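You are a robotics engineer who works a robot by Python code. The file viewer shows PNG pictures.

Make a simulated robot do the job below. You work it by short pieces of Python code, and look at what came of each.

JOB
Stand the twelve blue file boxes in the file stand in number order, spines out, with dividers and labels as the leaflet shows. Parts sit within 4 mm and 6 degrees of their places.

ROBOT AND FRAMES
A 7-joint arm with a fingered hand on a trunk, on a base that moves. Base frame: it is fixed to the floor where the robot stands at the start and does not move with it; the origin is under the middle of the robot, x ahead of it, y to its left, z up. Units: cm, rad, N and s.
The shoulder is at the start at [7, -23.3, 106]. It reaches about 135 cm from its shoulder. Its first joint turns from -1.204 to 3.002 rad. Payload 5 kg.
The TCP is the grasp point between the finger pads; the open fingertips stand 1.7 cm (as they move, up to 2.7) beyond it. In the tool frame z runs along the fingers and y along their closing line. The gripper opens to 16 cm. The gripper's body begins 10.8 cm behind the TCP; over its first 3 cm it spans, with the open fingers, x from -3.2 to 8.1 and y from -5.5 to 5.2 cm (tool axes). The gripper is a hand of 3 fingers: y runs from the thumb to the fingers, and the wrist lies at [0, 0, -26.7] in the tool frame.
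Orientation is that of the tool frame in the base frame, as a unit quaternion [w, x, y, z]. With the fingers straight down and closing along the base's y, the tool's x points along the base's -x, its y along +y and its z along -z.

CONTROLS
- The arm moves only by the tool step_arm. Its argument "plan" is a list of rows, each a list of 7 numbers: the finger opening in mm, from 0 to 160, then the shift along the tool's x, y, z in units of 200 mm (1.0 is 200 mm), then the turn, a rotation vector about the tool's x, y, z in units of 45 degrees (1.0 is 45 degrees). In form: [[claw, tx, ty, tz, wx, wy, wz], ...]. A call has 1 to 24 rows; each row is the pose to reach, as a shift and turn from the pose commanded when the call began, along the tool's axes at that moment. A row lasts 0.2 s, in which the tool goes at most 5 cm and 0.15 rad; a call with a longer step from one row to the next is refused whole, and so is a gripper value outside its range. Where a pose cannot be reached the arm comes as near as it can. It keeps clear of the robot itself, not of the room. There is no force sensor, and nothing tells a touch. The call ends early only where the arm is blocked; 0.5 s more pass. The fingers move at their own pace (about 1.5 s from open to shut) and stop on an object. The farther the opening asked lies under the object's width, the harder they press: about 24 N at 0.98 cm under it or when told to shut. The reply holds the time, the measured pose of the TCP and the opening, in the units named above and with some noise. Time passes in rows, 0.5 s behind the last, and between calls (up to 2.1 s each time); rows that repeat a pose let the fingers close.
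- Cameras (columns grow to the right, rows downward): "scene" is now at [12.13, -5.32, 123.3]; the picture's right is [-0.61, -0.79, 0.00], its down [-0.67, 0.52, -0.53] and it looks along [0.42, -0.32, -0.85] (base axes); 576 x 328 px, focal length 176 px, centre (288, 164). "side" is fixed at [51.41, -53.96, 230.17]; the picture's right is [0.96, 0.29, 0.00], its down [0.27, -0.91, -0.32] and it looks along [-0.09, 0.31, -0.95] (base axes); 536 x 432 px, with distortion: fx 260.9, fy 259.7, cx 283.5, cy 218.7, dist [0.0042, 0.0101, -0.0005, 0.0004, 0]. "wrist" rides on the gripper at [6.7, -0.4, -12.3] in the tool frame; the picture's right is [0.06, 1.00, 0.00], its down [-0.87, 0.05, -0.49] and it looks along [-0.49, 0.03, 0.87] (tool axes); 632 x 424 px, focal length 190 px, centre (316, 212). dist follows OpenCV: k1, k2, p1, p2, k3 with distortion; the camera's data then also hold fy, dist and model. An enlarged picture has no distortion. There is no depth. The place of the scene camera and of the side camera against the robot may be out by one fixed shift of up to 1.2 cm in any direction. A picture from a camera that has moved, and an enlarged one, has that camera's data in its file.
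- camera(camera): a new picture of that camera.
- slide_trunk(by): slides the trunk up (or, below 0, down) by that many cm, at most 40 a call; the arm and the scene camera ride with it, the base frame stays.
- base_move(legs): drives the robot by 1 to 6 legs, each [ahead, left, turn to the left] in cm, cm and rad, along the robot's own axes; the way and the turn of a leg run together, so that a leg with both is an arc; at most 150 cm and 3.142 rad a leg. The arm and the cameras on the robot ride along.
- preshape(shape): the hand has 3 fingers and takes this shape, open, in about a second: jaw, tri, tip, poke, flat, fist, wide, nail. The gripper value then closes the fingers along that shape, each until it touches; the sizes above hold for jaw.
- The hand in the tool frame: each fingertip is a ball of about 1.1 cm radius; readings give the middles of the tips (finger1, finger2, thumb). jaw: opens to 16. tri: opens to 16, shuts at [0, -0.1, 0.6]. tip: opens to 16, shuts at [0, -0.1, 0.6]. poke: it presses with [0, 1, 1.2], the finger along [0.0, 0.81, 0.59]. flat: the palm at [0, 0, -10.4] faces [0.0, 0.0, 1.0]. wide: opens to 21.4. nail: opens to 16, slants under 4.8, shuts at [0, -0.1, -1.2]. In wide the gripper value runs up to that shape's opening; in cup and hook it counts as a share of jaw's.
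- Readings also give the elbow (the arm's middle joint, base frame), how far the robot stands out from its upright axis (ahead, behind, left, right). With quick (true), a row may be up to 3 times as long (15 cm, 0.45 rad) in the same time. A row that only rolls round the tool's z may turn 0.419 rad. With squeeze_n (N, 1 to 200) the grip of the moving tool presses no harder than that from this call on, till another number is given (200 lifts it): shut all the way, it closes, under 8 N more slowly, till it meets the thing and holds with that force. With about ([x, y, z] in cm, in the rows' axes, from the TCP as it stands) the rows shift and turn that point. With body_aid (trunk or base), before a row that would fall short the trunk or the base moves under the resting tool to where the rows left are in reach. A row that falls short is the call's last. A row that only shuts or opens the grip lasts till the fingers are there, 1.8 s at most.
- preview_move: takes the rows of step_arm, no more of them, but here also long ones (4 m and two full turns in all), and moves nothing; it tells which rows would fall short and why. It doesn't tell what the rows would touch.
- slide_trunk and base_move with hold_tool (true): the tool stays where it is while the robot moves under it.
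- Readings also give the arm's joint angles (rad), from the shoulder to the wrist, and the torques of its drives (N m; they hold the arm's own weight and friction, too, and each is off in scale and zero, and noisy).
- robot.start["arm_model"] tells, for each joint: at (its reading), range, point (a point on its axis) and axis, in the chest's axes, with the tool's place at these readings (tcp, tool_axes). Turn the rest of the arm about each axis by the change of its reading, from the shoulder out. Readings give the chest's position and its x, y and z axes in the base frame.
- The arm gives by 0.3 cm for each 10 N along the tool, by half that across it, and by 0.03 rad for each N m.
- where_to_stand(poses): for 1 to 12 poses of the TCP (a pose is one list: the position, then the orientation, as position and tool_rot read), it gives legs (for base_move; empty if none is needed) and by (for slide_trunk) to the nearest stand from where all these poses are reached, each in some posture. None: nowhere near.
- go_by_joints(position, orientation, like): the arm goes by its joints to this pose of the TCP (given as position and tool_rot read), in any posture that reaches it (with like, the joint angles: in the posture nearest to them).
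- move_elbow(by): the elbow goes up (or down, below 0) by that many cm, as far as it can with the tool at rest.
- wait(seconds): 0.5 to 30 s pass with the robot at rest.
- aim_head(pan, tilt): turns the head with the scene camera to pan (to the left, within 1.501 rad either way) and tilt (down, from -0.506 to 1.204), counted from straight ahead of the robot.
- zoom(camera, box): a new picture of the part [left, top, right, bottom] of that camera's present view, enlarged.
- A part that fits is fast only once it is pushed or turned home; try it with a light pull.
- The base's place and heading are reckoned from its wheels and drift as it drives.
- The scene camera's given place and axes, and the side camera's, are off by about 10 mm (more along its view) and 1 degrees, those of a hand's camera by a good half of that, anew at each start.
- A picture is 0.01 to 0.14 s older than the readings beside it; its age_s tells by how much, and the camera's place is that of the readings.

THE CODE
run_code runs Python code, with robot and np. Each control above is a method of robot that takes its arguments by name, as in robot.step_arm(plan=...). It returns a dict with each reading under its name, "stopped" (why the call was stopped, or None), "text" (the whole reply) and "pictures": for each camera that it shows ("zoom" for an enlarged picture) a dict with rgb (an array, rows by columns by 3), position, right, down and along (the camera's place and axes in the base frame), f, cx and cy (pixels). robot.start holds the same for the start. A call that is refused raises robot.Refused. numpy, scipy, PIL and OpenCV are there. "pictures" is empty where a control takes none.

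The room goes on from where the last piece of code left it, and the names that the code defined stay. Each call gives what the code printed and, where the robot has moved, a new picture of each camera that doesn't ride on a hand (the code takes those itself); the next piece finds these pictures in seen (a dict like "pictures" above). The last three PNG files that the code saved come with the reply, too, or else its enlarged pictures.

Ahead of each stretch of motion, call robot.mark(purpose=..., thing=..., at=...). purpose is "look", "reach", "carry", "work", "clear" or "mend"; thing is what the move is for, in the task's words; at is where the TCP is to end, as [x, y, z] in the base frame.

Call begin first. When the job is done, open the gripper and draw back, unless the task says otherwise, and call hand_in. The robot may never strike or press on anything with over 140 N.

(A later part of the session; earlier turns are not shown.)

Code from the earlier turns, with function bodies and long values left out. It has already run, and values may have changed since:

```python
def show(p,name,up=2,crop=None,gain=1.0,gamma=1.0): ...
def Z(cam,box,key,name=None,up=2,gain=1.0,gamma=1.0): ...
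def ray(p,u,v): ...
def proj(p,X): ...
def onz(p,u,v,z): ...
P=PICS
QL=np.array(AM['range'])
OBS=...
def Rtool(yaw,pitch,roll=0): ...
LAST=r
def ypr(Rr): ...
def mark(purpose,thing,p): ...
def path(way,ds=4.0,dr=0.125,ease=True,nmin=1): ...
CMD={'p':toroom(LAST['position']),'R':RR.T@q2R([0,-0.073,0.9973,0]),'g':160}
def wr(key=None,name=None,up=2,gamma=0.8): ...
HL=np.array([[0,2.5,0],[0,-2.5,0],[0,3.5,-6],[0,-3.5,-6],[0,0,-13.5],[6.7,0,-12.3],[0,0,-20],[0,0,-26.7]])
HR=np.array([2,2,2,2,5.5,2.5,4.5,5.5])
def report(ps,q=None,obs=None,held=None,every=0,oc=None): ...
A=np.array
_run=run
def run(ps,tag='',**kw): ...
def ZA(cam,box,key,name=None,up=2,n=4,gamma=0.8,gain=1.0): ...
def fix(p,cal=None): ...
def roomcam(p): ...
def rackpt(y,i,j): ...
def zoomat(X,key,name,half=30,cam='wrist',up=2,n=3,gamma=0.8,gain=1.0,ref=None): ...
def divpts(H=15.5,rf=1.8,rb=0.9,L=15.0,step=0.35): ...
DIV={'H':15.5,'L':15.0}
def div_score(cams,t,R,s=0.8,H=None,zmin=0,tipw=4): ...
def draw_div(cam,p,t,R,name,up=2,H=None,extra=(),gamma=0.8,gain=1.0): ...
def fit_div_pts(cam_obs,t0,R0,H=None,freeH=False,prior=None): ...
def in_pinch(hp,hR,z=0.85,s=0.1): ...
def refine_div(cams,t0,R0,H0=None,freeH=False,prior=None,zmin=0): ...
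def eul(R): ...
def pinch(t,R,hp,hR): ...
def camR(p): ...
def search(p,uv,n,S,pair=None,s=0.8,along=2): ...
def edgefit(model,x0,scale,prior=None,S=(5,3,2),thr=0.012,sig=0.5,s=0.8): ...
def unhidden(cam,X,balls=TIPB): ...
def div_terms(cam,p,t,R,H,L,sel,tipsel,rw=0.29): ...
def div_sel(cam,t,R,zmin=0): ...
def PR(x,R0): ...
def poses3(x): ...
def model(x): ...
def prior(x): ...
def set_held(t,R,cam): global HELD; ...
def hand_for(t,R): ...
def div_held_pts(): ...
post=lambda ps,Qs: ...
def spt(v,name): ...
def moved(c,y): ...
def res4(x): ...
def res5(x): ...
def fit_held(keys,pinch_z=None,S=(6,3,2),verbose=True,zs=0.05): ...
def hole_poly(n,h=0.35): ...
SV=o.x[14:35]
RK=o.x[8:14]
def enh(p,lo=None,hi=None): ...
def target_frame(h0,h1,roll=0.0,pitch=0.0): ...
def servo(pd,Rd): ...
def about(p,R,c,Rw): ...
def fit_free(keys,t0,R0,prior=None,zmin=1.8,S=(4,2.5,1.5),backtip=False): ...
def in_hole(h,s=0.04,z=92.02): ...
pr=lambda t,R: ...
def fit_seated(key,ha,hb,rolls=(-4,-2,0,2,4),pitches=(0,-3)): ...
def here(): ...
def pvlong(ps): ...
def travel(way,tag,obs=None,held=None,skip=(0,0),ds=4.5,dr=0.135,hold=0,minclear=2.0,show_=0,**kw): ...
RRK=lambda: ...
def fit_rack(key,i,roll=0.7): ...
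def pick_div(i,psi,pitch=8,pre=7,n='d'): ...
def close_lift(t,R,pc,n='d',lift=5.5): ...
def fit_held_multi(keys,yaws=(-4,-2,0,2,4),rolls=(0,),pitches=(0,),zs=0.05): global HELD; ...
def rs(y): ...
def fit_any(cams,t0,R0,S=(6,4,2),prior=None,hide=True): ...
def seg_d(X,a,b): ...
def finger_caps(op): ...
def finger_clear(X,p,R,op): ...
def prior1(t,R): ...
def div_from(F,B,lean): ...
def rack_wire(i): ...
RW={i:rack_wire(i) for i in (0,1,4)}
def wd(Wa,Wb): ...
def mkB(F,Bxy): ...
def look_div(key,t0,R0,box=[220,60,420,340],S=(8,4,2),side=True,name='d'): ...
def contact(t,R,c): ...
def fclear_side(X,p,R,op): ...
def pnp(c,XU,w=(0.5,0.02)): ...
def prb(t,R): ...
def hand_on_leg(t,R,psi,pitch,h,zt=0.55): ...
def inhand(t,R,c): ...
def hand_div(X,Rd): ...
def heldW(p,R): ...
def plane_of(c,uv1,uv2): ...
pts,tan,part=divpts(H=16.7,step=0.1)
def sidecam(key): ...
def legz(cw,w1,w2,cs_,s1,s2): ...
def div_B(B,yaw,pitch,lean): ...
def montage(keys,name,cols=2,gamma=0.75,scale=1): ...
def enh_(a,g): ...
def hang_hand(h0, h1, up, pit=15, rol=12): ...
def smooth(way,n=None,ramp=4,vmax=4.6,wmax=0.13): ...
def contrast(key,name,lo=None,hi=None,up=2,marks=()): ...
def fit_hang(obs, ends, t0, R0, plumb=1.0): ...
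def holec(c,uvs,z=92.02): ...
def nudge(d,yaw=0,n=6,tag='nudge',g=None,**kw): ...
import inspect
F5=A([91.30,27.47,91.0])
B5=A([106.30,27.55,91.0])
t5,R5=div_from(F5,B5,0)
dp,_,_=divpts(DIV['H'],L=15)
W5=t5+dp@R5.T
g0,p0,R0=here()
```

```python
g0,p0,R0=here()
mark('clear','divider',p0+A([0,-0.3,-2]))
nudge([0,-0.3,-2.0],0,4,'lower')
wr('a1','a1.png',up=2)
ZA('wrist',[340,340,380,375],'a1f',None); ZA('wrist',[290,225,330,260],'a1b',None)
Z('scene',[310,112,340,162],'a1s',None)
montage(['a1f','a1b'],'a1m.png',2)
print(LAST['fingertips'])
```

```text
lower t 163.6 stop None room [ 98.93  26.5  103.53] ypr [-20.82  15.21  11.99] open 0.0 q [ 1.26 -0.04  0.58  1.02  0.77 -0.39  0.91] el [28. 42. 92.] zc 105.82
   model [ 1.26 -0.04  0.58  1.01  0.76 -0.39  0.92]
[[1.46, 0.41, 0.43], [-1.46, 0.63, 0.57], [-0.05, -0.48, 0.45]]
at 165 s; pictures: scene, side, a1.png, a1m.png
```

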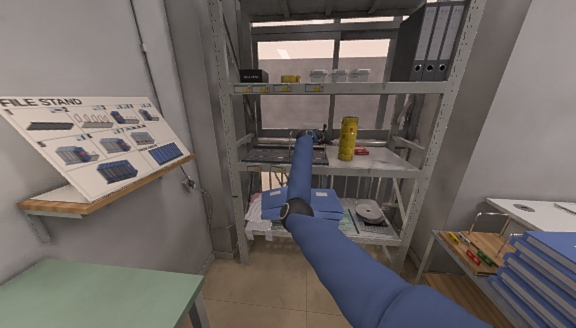

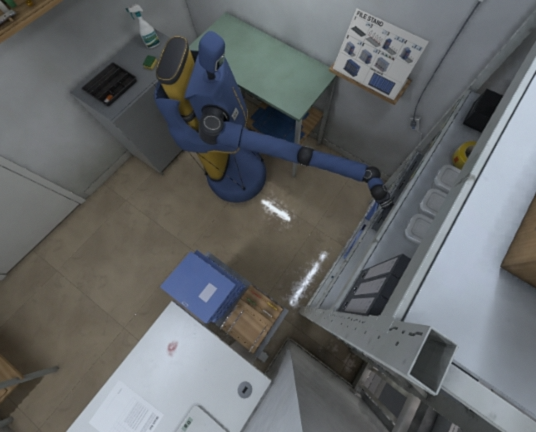

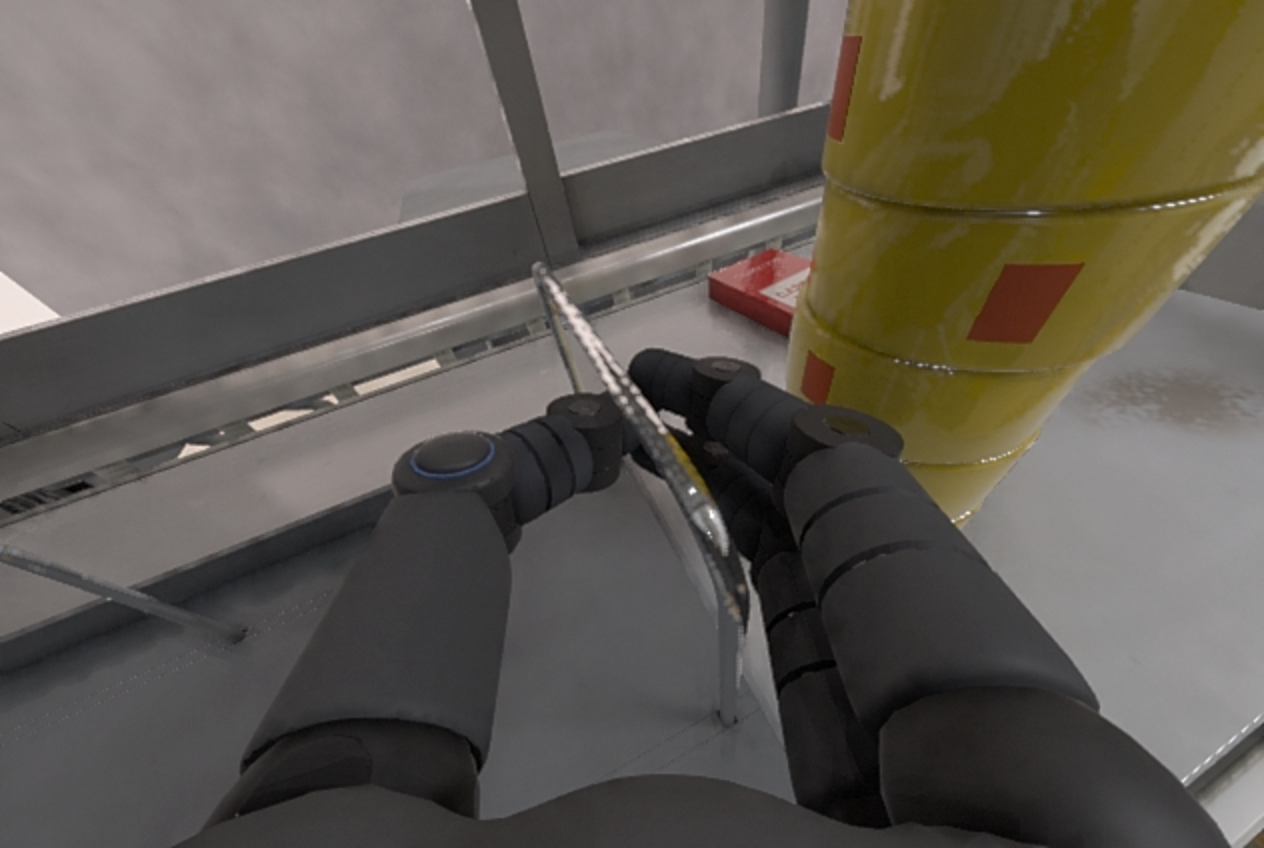

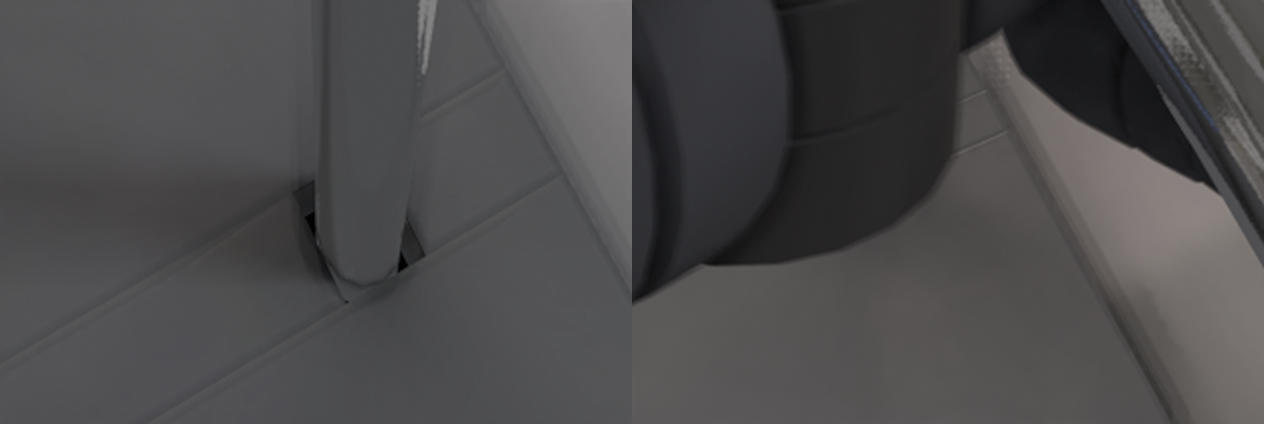

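```python
c=fix(P['a1'])
# overlay model seated
draw_div(c,P['a1'],t5,R5,'a1o.png',up=2)
z=ZA('wrist',[352,350,372,366],'a1ff',None,n=6)
contrast('a1ff','a1ff.png') if False else None
show(P['a1ff'],'a1ff.png',2,gamma=0.7,gain=1.6)
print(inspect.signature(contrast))
show(P['a1s'],'a1s.png',2,gamma=0.7)
```

```text
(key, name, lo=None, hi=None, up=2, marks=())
at 168 s; pictures: a1o.png, a1ff.png, a1s.png
```

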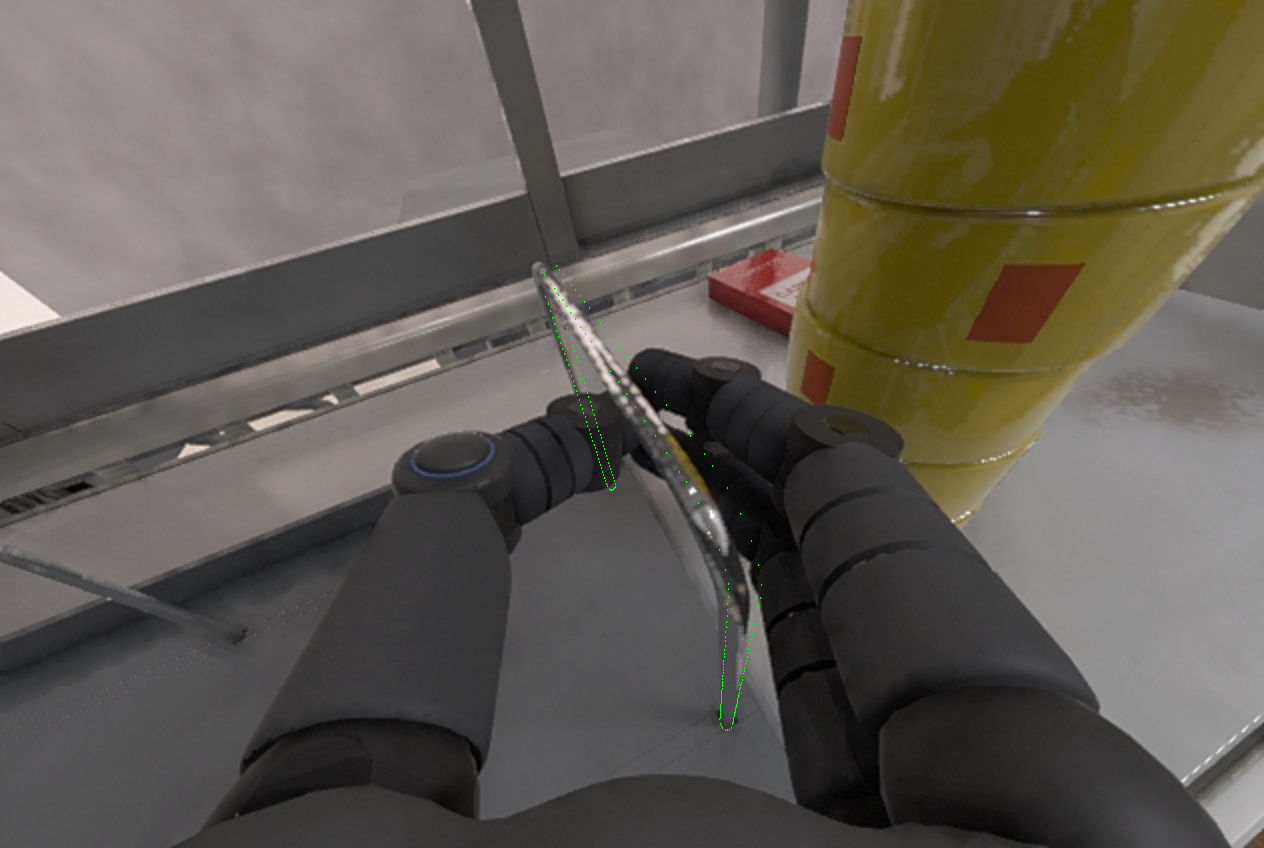

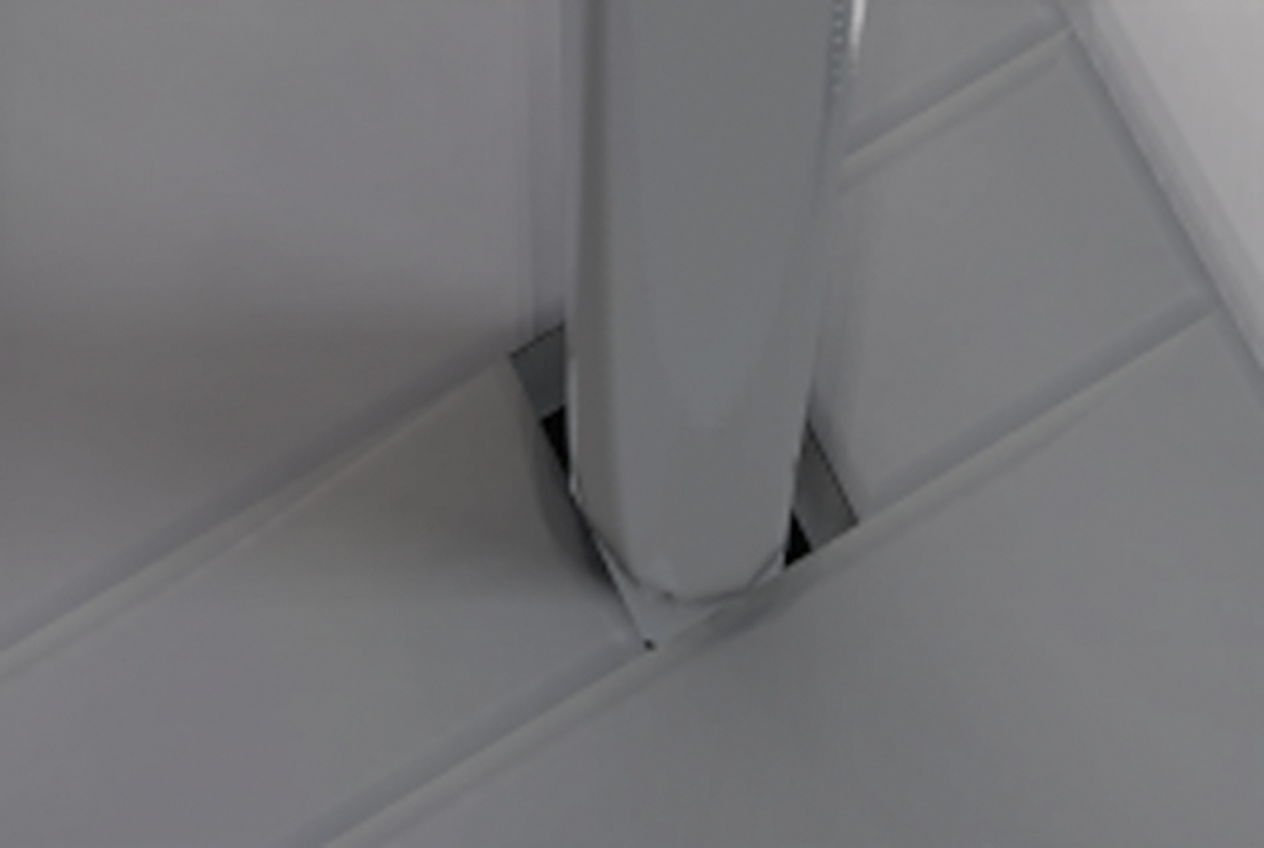

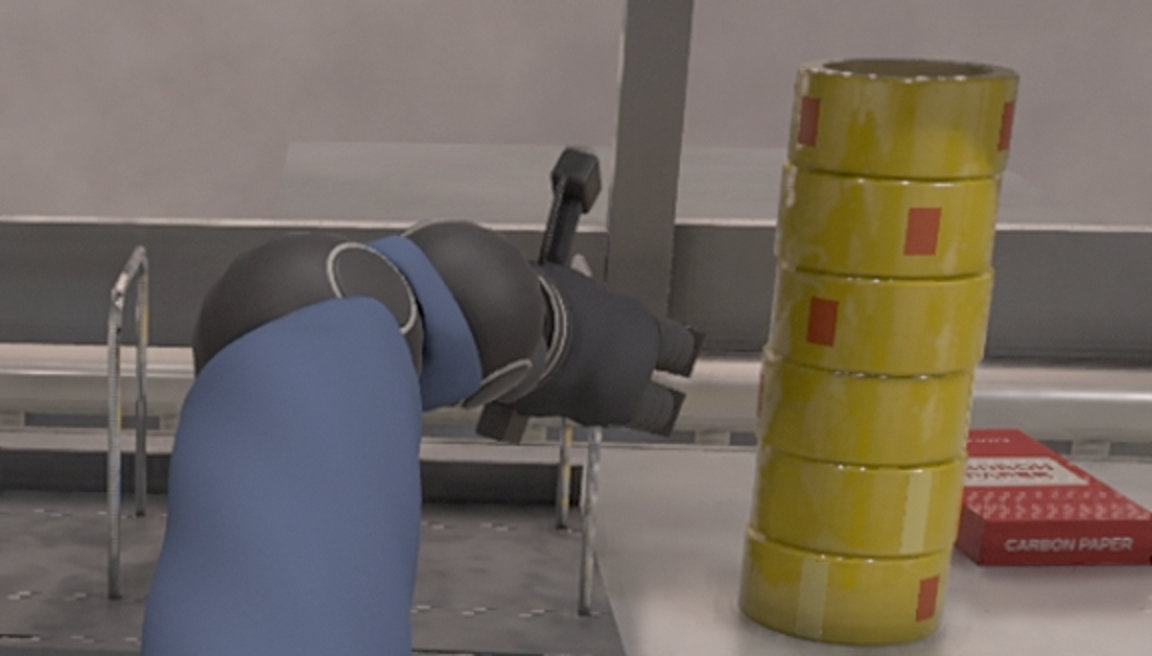

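```python
c=fix(P['a1'])
def intool(c,u,v,x):
    o,d=ray(c,u/2,v/2); o=(o-c['hp'])@c['hR']; d=d@c['hR']; return o+d*(x-o[0])/d[0]
for n,uv,x in [('f1 DIP top',(725,367),2.65),('f1 PIP top',(843,425),2.8),('th DIP top',(586,408),1.2),('th PIP top',(452,455),1.4),('f1 tip',(655,378),1.5)]:
    print(n,intool(c,*uv,x).round(2))
print(QL.T, HL.round(1),HR)
print(proj(c,c['hp']+c['hR']@A([1.46,0.41,0.43]))*2)
ZA('wrist',[290,160,440,260],'a2','a2.png',up=2,gamma=0.6)
```

```text
f1 DIP top [ 2.65  2.36 -1.3 ]
f1 PIP top [ 2.8   4.16 -4.96]
th DIP top [ 1.2  -1.81 -1.7 ]
th PIP top [ 1.4  -4.58 -4.86]
f1 tip [1.5  0.4  0.33]
[[-1.15 -0.4  -2.57  0.03 -1.47 -2.01 -3.  ]
 [ 2.97  2.57  2.57  2.51  1.47  2.01  3.  ]] [[  0.    2.5   0. ]
 [  0.   -2.5   0. ]
 [  0.    3.5  -6. ]
 [  0.   -3.5  -6. ]
 [  0.    0.  -13.5]
 [  6.7   0.  -12.3]
 [  0.    0.  -20. ]
 [  0.    0.  -26.7]] [2.  2.  2.  2.  5.5 2.5 4.5 5.5]
[[655.01 378.04]]
at 170 s; pictures: a2.png
```

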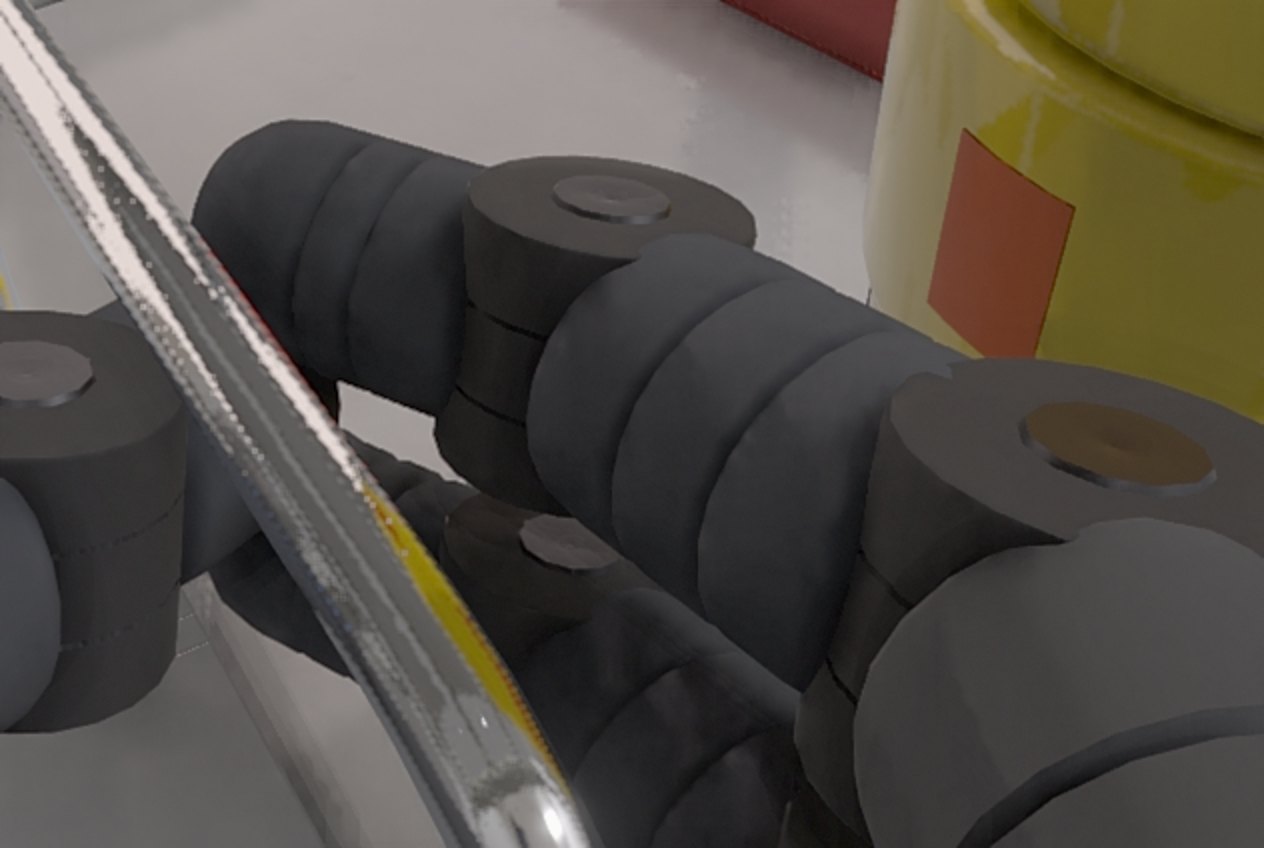

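```python
def hookB(t,R,psi=30,pit=15,rol=12,along=7.5,drop=0.0,C=(2.85,1.55,-0.55)):
    """hand pose whose finger1 carries the bar of the divider (t,R) at `along`"""
    yaw=np.degrees(np.arctan2(R[1,0],R[0,0])); Rh=Rtool(yaw+psi,pit,rol)
    X=t+R@A([along,0,DIV['H']]); c=A(C,float); c0=A([1.5,c[1],c[2]])
    return X-Rh@c0-A([0,0,1.35+drop]),Rh
for i in (0,1,4): print(i,rackpt(RK,i,0).round(2),rackpt(RK,i,1).round(2), RW[i][[0,len(RW[i])//2,-1]].round(2).tolist())
t4,R4=div_from(rackpt(RK,4,0)-A([0,0,2.3]),rackpt(RK,4,1)-A([0,0,2.3]),0)
ph,Rh=hookB(t4,R4,drop=0.8); print(ph,ypr(Rh))
g0,p0,R0=here()
pre=A([65.6,-44.0,ph[2]])
way=[(g0,p0,R0),(30,p0+A([-3,0.2,0]),Rtool(-20.8,15.2,10)),(30,p0+A([-11,0.8,0]),Rtool(-20.8,15.2,8)),(30,A([77,22,101]),Rtool(-27,15,8)),(30,A([66,0,93]),Rtool(-45,15,10)),(30,A([63.5,-26,80]),Rtool(-58,15,12)),(30,pre,Rh)]
ps=smooth(way,ramp=3)
qe=report(ps,every=3)
print([round(finger_clear(W5,p,R,min(g/10,-1.4+1.6*k))-0.3,2) for k,(g,p,R) in enumerate(ps[:8])])
# the later hook pose and the H1 pose
F1=A([90.84,81.43,91.0]); B1=F1+A([15,0.1,0]); t1,R1=div_from(F1,B1,0)
p1,Rh1=hookB(t1,R1); print(p1,ypr(Rh1))
way2=[(0,pre,Rh),(0,ph,Rh),(0,ph+A([0,0,8]),Rh),(0,A([62,-30,92]),Rtool(-52,15,12)),(0,A([62,5,105]),Rtool(-25,15,12)),(0,A([70,45,110]),Rtool(10,15,12)),(0,p1+A([-12,-10,3]),Rh1),(0,p1,Rh1)]
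report(smooth(way2),q=qe,every=4)
```

```text
0 [ 45.95 -50.58  59.81] [ 46.05 -65.58  59.81] [[45.95, -50.58, 57.61], [46.01, -58.83, 74.01], [46.05, -65.58, 72.91]]
1 [ 50.96 -50.54  59.81] [ 51.06 -65.54  59.81] [[50.96, -50.54, 57.61], [51.01, -58.79, 74.01], [51.06, -65.54, 72.91]]
4 [ 65.98 -50.44  59.81] [ 66.08 -65.44  59.81] [[65.98, -50.44, 57.61], [66.04, -58.69, 74.01], [66.08, -65.44, 72.91]]
[ 67.73 -57.22  70.82] [-59.6  15.   12. ]
rows 24 q_end [ 0.61  0.34  1.02  1.37  0.59 -0.43  1.25] minmarg [1.73 0.21 1.54 0.64 0.36 1.47 1.75] err 0.01 body 5.9 arm 12.5 stack hand 1.9 rack [23, 0]
    [ 97.  27. 104.] [-21.  15.  11.] [ 1.24 -0.05  0.57  1.07  0.78 -0.41  0.88] [28. 43. 90.]
    [ 85.  27. 103.] [-22.  15.   8.] [ 1.09 -0.16  0.49  1.45  0.94 -0.52  0.66] [22. 48. 83.]
    [ 75.  19. 100.] [-30.  15.   8.] [ 0.96 -0.19  0.46  1.73  1.07 -0.52  0.54] [18. 47. 77.]
    [68.  8. 96.] [-39.  15.   9.] [ 0.87 -0.14  0.51  1.86  1.1  -0.5   0.54] [17. 44. 72.]
    [65. -4. 91.] [-47.  15.  10.] [ 0.8  -0.05  0.61  1.87  1.06 -0.5   0.64] [18. 38. 69.]
    [ 64. -16.  85.] [-53.  15.  11.] [ 0.72  0.05  0.74  1.81  0.96 -0.51  0.81] [17. 31. 65.]
    [ 64. -28.  79.] [-58.  15.  12.] [ 0.66  0.16  0.86  1.67  0.84 -0.49  1.01] [17. 23. 64.]
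    [ 65. -40.  73.] [-59.  15.  12.] [ 0.61  0.29  0.99  1.47  0.65 -0.46  1.19] [17. 15. 64.]
[np.float64(0.65), np.float64(0.74), np.float64(0.13), np.float64(3.31), np.float64(6.86), np.float64(10.58), np.float64(14.48), np.float64(18.19)]
[ 97.62  83.18 105.1 ] [30.38 15.   12.  ]
rows 43 q_end [ 1.44 -0.14  0.04  0.41  0.02 -0.58  1.68] minmarg [1.46 0.01 1.48 0.31 0.04 0.93 1.32] err 0.021 body 5.0 arm 5.9 stack hand -2.0 rack [2, 0]
    [ 66. -45.  71.] [-60.  15.  12.] [ 0.61  0.36  1.03  1.35  0.58 -0.43  1.26] [18. 12. 65.]
    [ 68. -57.  73.] [-60.  15.  12.] [ 0.66  0.56  1.08  1.11  0.47 -0.41  1.32] [21.  2. 70.]
    [ 65. -48.  86.] [-56.  15.  12.] [ 0.68  0.48  0.96  1.46  0.63 -0.67  1.13] [21.  7. 69.]
    [ 62. -31.  91.] [-52.  15.  12.] [ 0.68  0.32  0.77  1.77  0.95 -0.77  0.87] [20. 15. 66.]
    [ 62. -15.  99.] [-40.  15.  12.] [ 0.77  0.22  0.59  1.96  1.19 -0.89  0.54] [22. 23. 69.]
    [ 62.   2. 104.] [-27.  15.  12.] [ 0.93  0.03  0.47  2.07  1.4  -0.91  0.17] [24. 35. 75.]
    [ 64.  20. 108.] [-12.  15.  12.] [ 1.03 -0.18  0.43  2.07  1.42 -0.93  0.02] [20. 48. 80.]
    [ 68.  37. 110.] [ 3. 15. 12.] [ 1.05 -0.29  0.36  1.92  1.3  -1.02  0.14] [17. 53. 82.]
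    [ 74.  54. 110.] [16. 15. 12.] [ 1.06 -0.36  0.36  1.69  0.9  -1.07  0.52] [14. 56. 83.]
    [ 83.  70. 109.] [28. 15. 12.] [ 1.18 -0.39  0.53  1.3   0.43 -0.96  0.82] [16. 58. 89.]
    [ 95.  81. 106.] [30. 15. 12.] [ 1.43 -0.22  0.64  0.58  0.23 -0.57  1.01] [ 25.  52. 100.]
at 170 s; pictures: none, as the robot has not moved
```

```python
t5,R5=div_from(F5,B5,-2.0); W5=t5+dp@R5.T; print(W5[len(W5)//2])
for dx in (0,-2,-4,-6,-7.5,-9,-10.5):
    print(dx,[(dy,round(finger_clear(W5,p0+A([dx,dy,0]),Rtool(-20.8,15.2,8),3.0)-0.3,2)) for dy in (-0.5,0,0.5,1.0,1.5,2.0)])
```

```text
[ 97.3   28.08 107.69]
0 [(-0.5, np.float64(1.82)), (0, np.float64(1.44)), (0.5, np.float64(1.05)), (1.0, np.float64(0.67)), (1.5, np.float64(0.29)), (2.0, np.float64(-0.09))]
-2 [(-0.5, np.float64(2.09)), (0, np.float64(2.39)), (0.5, np.float64(2.0)), (1.0, np.float64(1.5)), (1.5, np.float64(1.0)), (2.0, np.float64(0.5))]
-4 [(-0.5, np.float64(1.97)), (0, np.float64(2.3)), (0.5, np.float64(2.09)), (1.0, np.float64(1.59)), (1.5, np.float64(1.09)), (2.0, np.float64(0.59))]
-6 [(-0.5, np.float64(0.76)), (0, np.float64(1.17)), (0.5, np.float64(1.55)), (1.0, np.float64(1.11)), (1.5, np.float64(0.63)), (2.0, np.float64(0.15))]
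-7.5 [(-0.5, np.float64(-0.19)), (0, np.float64(0.19)), (0.5, np.float64(0.56)), (1.0, np.float64(0.95)), (1.5, np.float64(0.69)), (2.0, np.float64(0.24))]
-9 [(-0.5, np.float64(-1.0)), (0, np.float64(-0.5)), (0.5, np.float64(-0.0)), (1.0, np.float64(0.5)), (1.5, np.float64(1.0)), (2.0, np.float64(1.3))]
-10.5 [(-0.5, np.float64(0.16)), (0, np.float64(0.37)), (0.5, np.float64(0.68)), (1.0, np.float64(1.05)), (1.5, np.float64(1.45)), (2.0, np.float64(1.89))]
at 170 s; pictures: none, as the robot has not moved
```

```python
Ra=Rtool(-20.8,15.2,8)
out=[(32,p0+A([-0.6,-0.1,0]),Rtool(-20.8,15.2,11)),(32,p0+A([-2.2,0,0]),Rtool(-20.8,15.2,9.5)),(32,p0+A([-4.6,0.3,0]),Ra),(32,p0+A([-7.5,1.1,0]),Ra),(32,p0+A([-10.8,1.8,0]),Ra)]
pre=A([65.4,-44.5,71.0])
way=[out[-1],(32,A([83,28,103.3]),Rtool(-22,15,8)),(32,A([75,20,101]),Rtool(-29,15,8)),(32,A([66.5,0,93]),Rtool(-45,15,10)),(32,A([64,-26,80]),Rtool(-58,15,12)),(32,pre,Rh)]
ps=path(way,4.5,0.13,ease=(False,True))
report(out+ps)
mark('clear','divider',out[-1][1]); 
ok=run(out,'out')
mark('reach','divider',pre)
ok=ok and run(ps,'to rack')
wr('b0','b0.png')
```

```text
rows 26 q_end [ 0.61  0.35  1.02  1.37  0.59 -0.44  1.25] minmarg [1.71 0.2  1.54 0.65 0.36 1.48 1.75] err 0.007 body 6.2 arm 11.9 stack hand 1.4 rack [25, 0]
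out t 171.9 stop None room [ 87.87  28.38 103.35] ypr [-20.89  15.45   8.06] open 3.09 q [ 1.12 -0.15  0.49  1.38  0.92 -0.52  0.69] el [23. 47. 85.] zc 105.65
   model [ 1.12 -0.15  0.5   1.37  0.9  -0.51  0.7 ]
to rack t 177.1 stop None room [ 65.87 -44.24  71.07] ypr [-59.59  15.24  12.2 ] open 3.1 q [ 0.64  0.33  1.04  1.38  0.58 -0.42  1.21] el [19. 13. 66.] zc 105.88
   model [ 0.61  0.35  1.02  1.37  0.59 -0.44  1.25]
at 177 s; pictures: scene, side, b0.png
```

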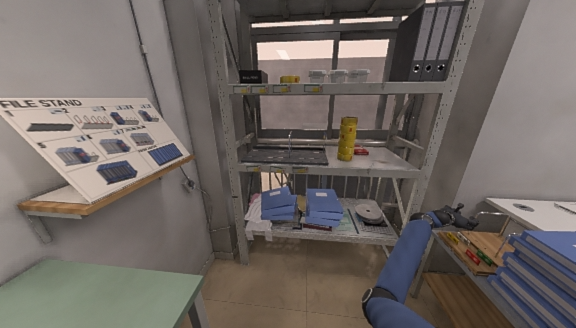

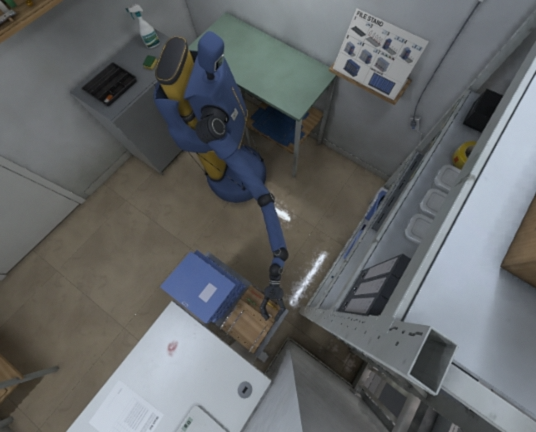

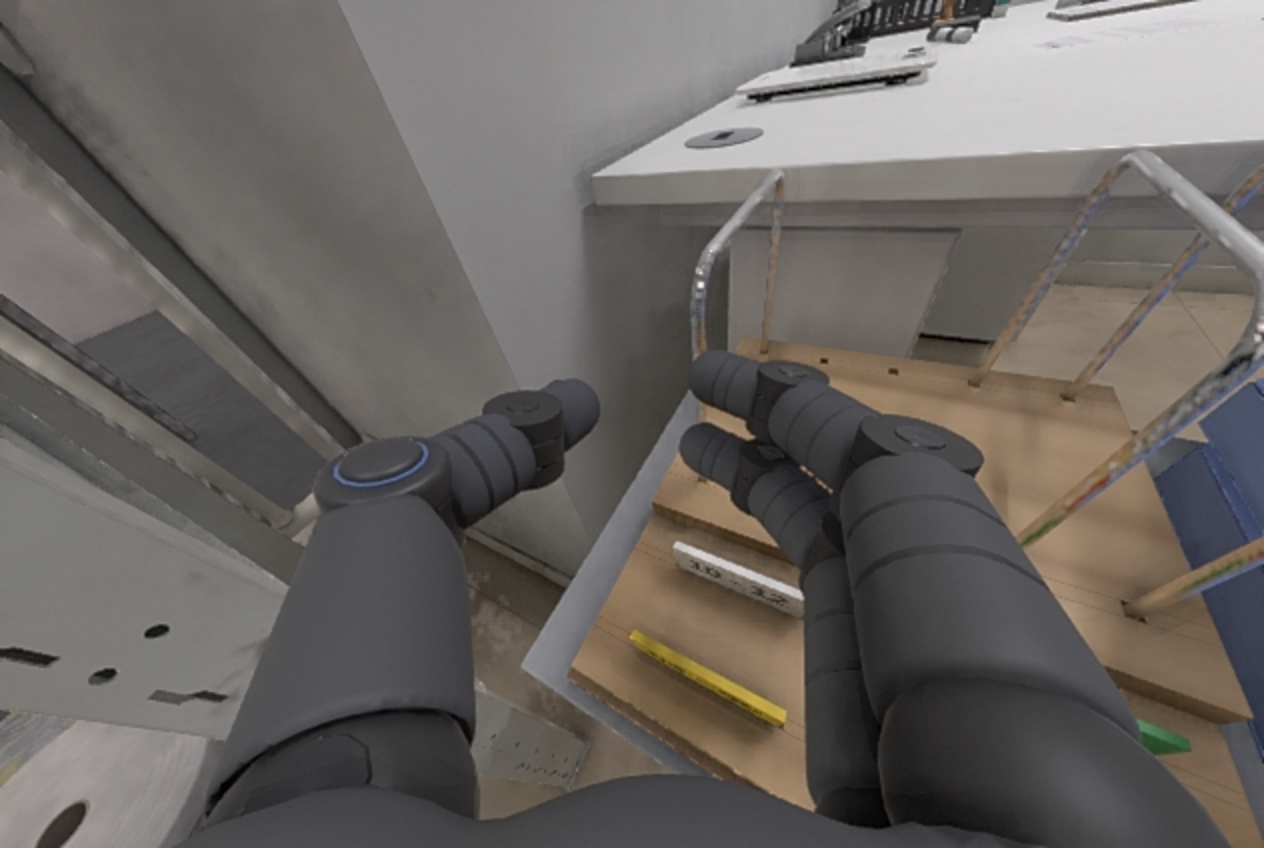

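```python
c=fix(P['b0'])
XU=[(rackpt(RK,3,1),(824/2,361/2)),(rackpt(RK,2,1),(893/2,371/2)),(rackpt(RK,1,1),(976/2,383/2)),(rackpt(RK,0,1),(1069/2,397/2)),(rackpt(RK,0,0),(1134/2,610/2)),(rackpt(RK,4,1),(764/2,351/2))]
for X,uv in XU: print((proj(c,X)[0]*2).round(1),A(uv)*2)
draw_div(c,P['b0'],t4,R4,'b0o.png')
ZA('wrist',[320,75,440,195],'b0z','b0z.png',gamma=0.7)
ZA('scene',[225,105,335,170],'b0s','b0s.png',gamma=0.6)
```

```text
[825.4 359.6] [824. 361.]
[895.3 370. ] [893. 371.]
[976.2 382.1] [976. 383.]
[1070.8  396.1] [1069.  397.]
[1139.8  610.3] [1134.  610.]
[764.4 350.5] [764. 351.]
at 177 s; pictures: b0o.png, b0z.png, b0s.png
```

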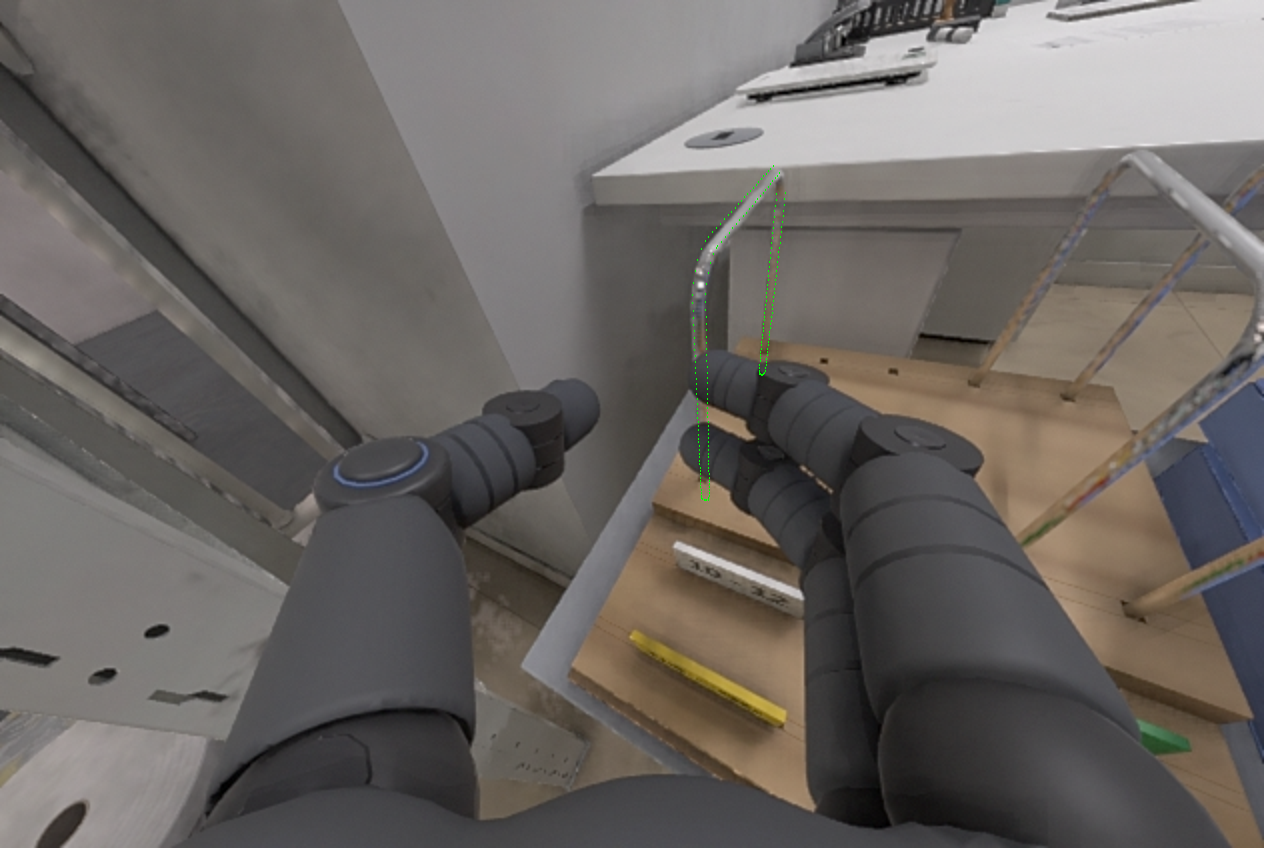

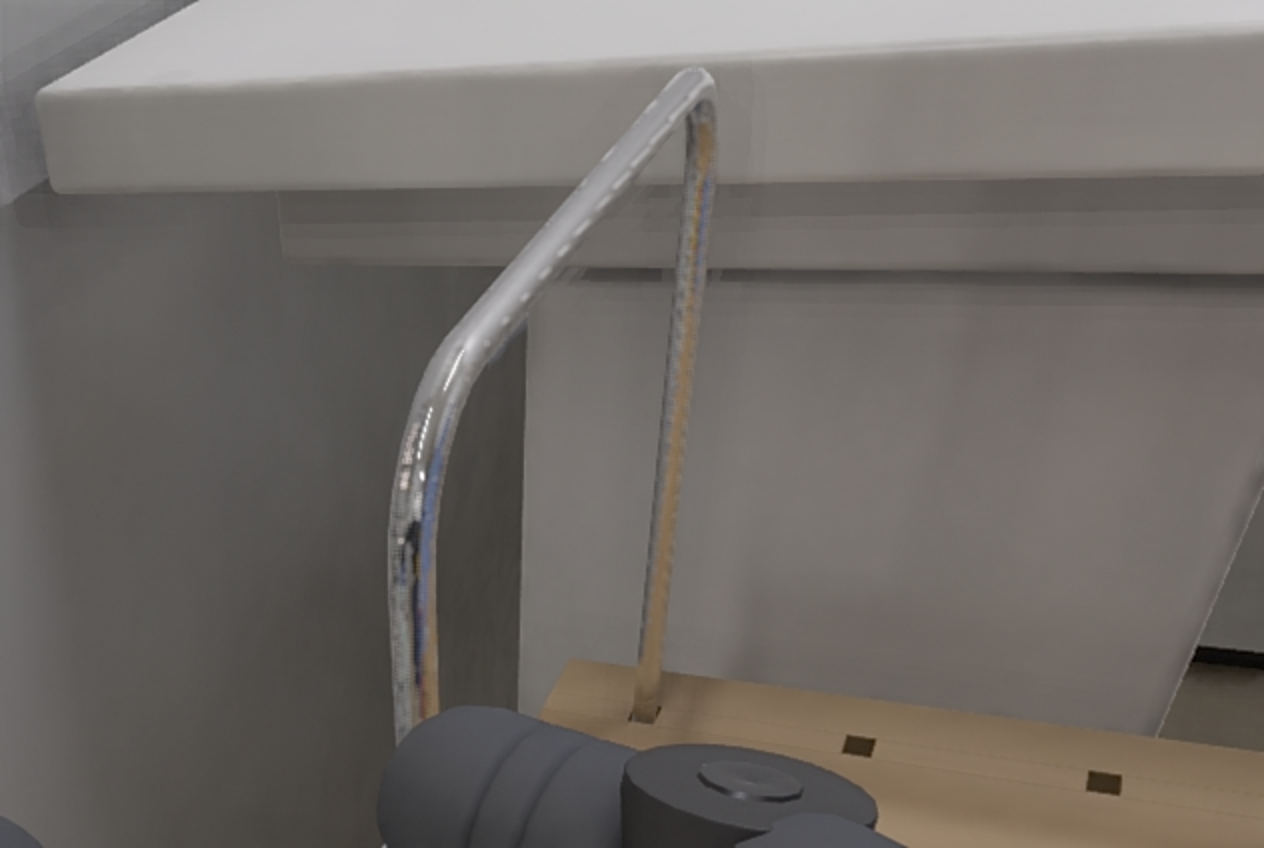

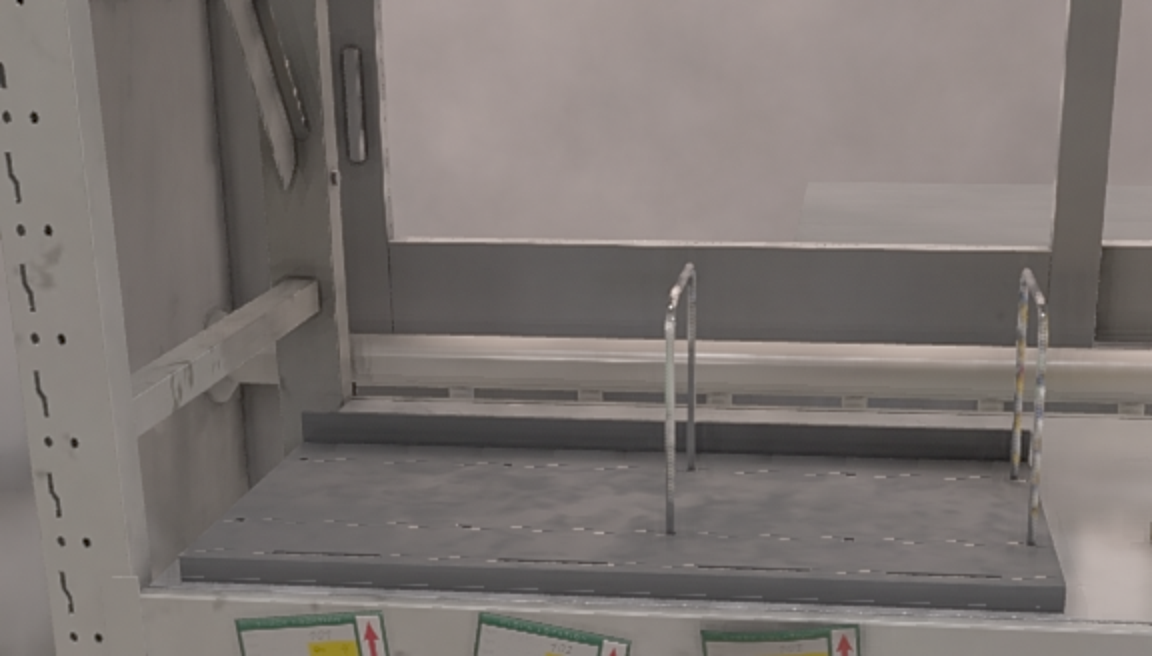

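```python
cs=roomcam(P['b0s'])
XU=[(spt(SV,'H10'),(240,519)),(spt(SV,'H11'),(304,459)),(spt(SV,'H30'),(671,532)),(spt(SV,'H31'),(691,469)),(spt(SV,'H50'),(1032,544)),(spt(SV,'H51'),(1016,477)),(spt(SV,'FL'),(182,558)),(spt(SV,'FR'),(1064,587))]
cs2,o=pnp(cs,[(X,(u/2,v/2)) for X,(u,v) in XU],w=(1,0.02)); print(o.x,o.fun.round(1), cs2['position'])
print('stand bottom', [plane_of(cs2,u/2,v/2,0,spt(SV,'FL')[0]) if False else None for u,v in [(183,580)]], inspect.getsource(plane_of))
def onax(c,u,v,ax,val):
    o,d=ray(c,u,v); return o+d*(val-o[ax])/d[ax]
print('FL bottom',onax(cs2,183/2,580/2,0,spt(SV,'FL')[0]))
for n,uv in [('shelf corner',(142,592)),('post front-right edge at shelf',(139,578)),('post back at shelf',(150,570)),('rear post foot',(354,397)),('rear post foot L',(340,408))]:
    print(n,onz(cs2,uv[0]/2,uv[1]/2,90.3).round(1))
for e1 in (80,82,84,86):
    print(e1,'post edge front',onax(cs2,103/2,300/2,0,e1).round(1),'post edge back',onax(cs2,121/2,300/2,0,e1).round(1))
for e1 in (114,117,120):
    print(e1,'brace rear top R',onax(cs2,318/2,281/2,0,e1).round(1),'rear bot R',onax(cs2,319/2,311/2,0,e1).round(1),'top L',onax(cs2,283/2,278/2,0,e1).round(1))
for e2 in (85,86,87,88):
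    print(e2,'brace front top',onax(cs2,133/2,402/2,1,e2).round(1),'front bot',onax(cs2,137/2,436/2,1,e2).round(1),'rear',onax(cs2,318/2,281/2,1,e2).round(1),onax(cs2,319/2,311/2,1,e2).round(1))
```

```text
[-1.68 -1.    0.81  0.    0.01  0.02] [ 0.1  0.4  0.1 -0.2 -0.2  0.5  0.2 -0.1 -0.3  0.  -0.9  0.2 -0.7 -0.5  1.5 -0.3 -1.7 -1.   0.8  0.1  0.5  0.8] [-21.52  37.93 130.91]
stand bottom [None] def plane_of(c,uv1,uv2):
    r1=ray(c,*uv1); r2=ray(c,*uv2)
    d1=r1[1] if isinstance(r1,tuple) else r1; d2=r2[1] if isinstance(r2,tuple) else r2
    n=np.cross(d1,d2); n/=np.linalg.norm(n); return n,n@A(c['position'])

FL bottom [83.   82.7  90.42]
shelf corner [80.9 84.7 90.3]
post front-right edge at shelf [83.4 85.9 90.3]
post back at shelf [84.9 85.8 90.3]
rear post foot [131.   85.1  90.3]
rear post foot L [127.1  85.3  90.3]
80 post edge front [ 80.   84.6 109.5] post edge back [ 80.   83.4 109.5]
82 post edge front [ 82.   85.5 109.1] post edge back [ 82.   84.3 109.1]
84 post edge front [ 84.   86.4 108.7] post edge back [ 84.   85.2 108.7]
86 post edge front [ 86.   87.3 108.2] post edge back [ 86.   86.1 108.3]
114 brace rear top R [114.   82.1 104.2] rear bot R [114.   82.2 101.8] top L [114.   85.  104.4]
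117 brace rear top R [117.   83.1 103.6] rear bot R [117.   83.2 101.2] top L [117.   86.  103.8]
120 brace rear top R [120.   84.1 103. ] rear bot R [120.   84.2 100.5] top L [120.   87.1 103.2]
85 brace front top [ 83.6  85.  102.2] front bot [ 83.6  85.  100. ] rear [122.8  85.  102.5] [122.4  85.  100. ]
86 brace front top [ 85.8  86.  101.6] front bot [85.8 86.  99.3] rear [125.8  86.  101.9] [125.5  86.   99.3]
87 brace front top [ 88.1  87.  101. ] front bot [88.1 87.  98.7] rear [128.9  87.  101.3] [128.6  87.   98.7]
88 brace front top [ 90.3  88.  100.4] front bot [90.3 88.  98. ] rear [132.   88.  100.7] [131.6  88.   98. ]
at 177 s; pictures: none, as the robot has not moved
```

```python
OBS['postL']=([81,85.2,0],[85.5,93,220]); OBS['braceL']=([84,85.6,99],[128,89,102.2])
cz=fix(P['b0z'])
ob=[(cz,0,412/2,600/2),(cz,0,416/2,700/2),(cz,2,520/2,286/2),(cz,2,640/2,140/2),(cz,3,697/2,200/2),(cz,3,655/2,620/2),(c,0,703/2,415/2),(c,0,703/2,478/2)]
pr=lambda t,R: np.r_[(t-t4)/A([0.15,0.15,0.2]),(t+R@A([15,0,0])-t4-R4@A([15,0,0]))/A([0.15,0.15,0.2])]
tt,RR_,H_,o=fit_div_pts(ob,t4,R4,prior=pr); print(tt-t4,eul(RR_),o.fun.round(1))
print('bar mid',tt+RR_@A([7.5,0,16.7]),t4+R4@A([7.5,0,16.7]))
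print('hand meas',c['hp'],'cmd',CMD['p'])
W4=tt+dp@RR_.T
off=CMD['p']-c['hp']
ph,Rh=hookB(tt,RR_,drop=0.8); print(ph)
for y in (-47,-49,-51,-52.5,-54,-55.5,-57.2):
    print(y,[(x,round(finger_clear(W4,A([x,y,70.8]),Rh,3.1)-0.3,1),round(finger_clear(W4,A([x,y,70.8]),Rh,-1.4)-0.3,1)) for x in (65,65.5,66,66.5,67,67.5,68)])
```

```text
[ 0.03  0.09 -0.34] [-89.5   -0.53   0.14] [ 0.8  0.6 -0.3 -0.1  1.3 -1.1 -4.   2.9  0.2  0.6 -1.7  0.4  0.6 -1.   0.   0.  -0.1  0.  -0.   0.   0. ]
bar mid [ 66.03 -57.69  73.95] [ 66.03 -57.94  74.21]
hand meas [ 65.83 -44.19  70.99] cmd [ 65.4 -44.5  71. ]
[ 67.73 -56.97  70.55]
-47 [(65, np.float64(1.8), np.float64(0.9)), (65.5, np.float64(1.3), np.float64(0.7)), (66, np.float64(0.8), np.float64(0.6)), (66.5, np.float64(0.4), np.float64(0.6)), (67, np.float64(0.0), np.float64(0.8)), (67.5, np.float64(-0.3), np.float64(0.9)), (68, np.float64(-0.4), np.float64(1.1))]
-49 [(65, np.float64(1.1), np.float64(-0.4)), (65.5, np.float64(1.0), np.float64(-0.9)), (66, np.float64(0.5), np.float64(-1.4)), (66.5, np.float64(-0.0), np.float64(-1.3)), (67, np.float64(-0.5), np.float64(-1.1)), (67.5, np.float64(-1.0), np.float64(-0.9)), (68, np.float64(-1.3), np.float64(-0.8))]
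-51 [(65, np.float64(0.2), np.float64(-1.1)), (65.5, np.float64(0.6), np.float64(-1.3)), (66, np.float64(1.1), np.float64(-0.8)), (66.5, np.float64(1.0), np.float64(-0.7)), (67, np.float64(0.7), np.float64(-0.9)), (67.5, np.float64(0.5), np.float64(-1.0)), (68, np.float64(0.3), np.float64(-1.2))]
-52.5 [(65, np.float64(-0.1), np.float64(-1.1)), (65.5, np.float64(0.4), np.float64(-1.4)), (66, np.float64(0.8), np.float64(-1.0)), (66.5, np.float64(1.3), np.float64(-0.6)), (67, np.float64(1.2), np.float64(-0.1)), (67.5, np.float64(1.0), np.float64(0.3)), (68, np.float64(0.9), np.float64(0.0))]
-54 [(65, np.float64(-0.5), np.float64(-1.5)), (65.5, np.float64(0.0), np.float64(-1.4)), (66, np.float64(0.5), np.float64(-0.9)), (66.5, np.float64(1.0), np.float64(-0.4)), (67, np.float64(1.2), np.float64(0.1)), (67.5, np.float64(1.0), np.float64(0.4)), (68, np.float64(1.0), np.float64(0.4))]
-55.5 [(65, np.float64(-0.4), np.float64(-1.5)), (65.5, np.float64(0.1), np.float64(-1.1)), (66, np.float64(0.6), np.float64(-0.6)), (66.5, np.float64(1.1), np.float64(-0.1)), (67, np.float64(1.2), np.float64(0.4)), (67.5, np.float64(1.0), np.float64(0.4)), (68, np.float64(1.0), np.float64(0.4))]
-57.2 [(65, np.float64(-0.4), np.float64(-1.3)), (65.5, np.float64(-0.1), np.float64(-1.0)), (66, np.float64(0.2), np.float64(-0.6)), (66.5, np.float64(0.5), np.float64(-0.2)), (67, np.float64(0.8), np.float64(0.1)), (67.5, np.float64(1.1), np.float64(0.4)), (68, np.float64(1.0), np.float64(0.4))]
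at 177 s; pictures: none, as the robot has not moved
```

```python
ph=A([67.6,-57.05,70.5])
ps=[(40,A([65.1,-46,70.85]),Rh),(40,A([65.0,-48.3,70.7]),Rh),(40,A([65.9,-51,70.6]),Rh),(40,A([66.8,-53.6,70.5]),Rh),(25,A([67.4,-55.7,70.5]),Rh),(0,A([67.6,-56.8,70.5]),Rh),(0,ph,Rh),(0,ph,Rh)]
mark('reach','divider',ph)
run(ps,'thread',squeeze_n=14)
wr('b1','b1.png'); print(LAST['fingertips'])
c=fix(P['b1']); draw_div(c,P['b1'],tt,RR_,'b1o.png')
ZA('wrist',[260,130,410,230],'b1z','b1z.png',gamma=0.65)
```

```text
thread t 179.2 stop None room [ 67.7  -57.07  70.48] ypr [-59.59  15.24  12.2 ] open 0.6 q [ 0.66  0.53  1.12  1.11  0.45 -0.37  1.3 ] el [21.  3. 70.] zc 105.87
   model [ 0.66  0.54  1.12  1.09  0.44 -0.36  1.3 ]
[[1.56, 1.41, 0.63], [-1.46, 1.36, 0.67], [-0.03, -1.47, 0.55]]
at 179 s; pictures: scene, side, b1.png, b1o.png, b1z.png
```

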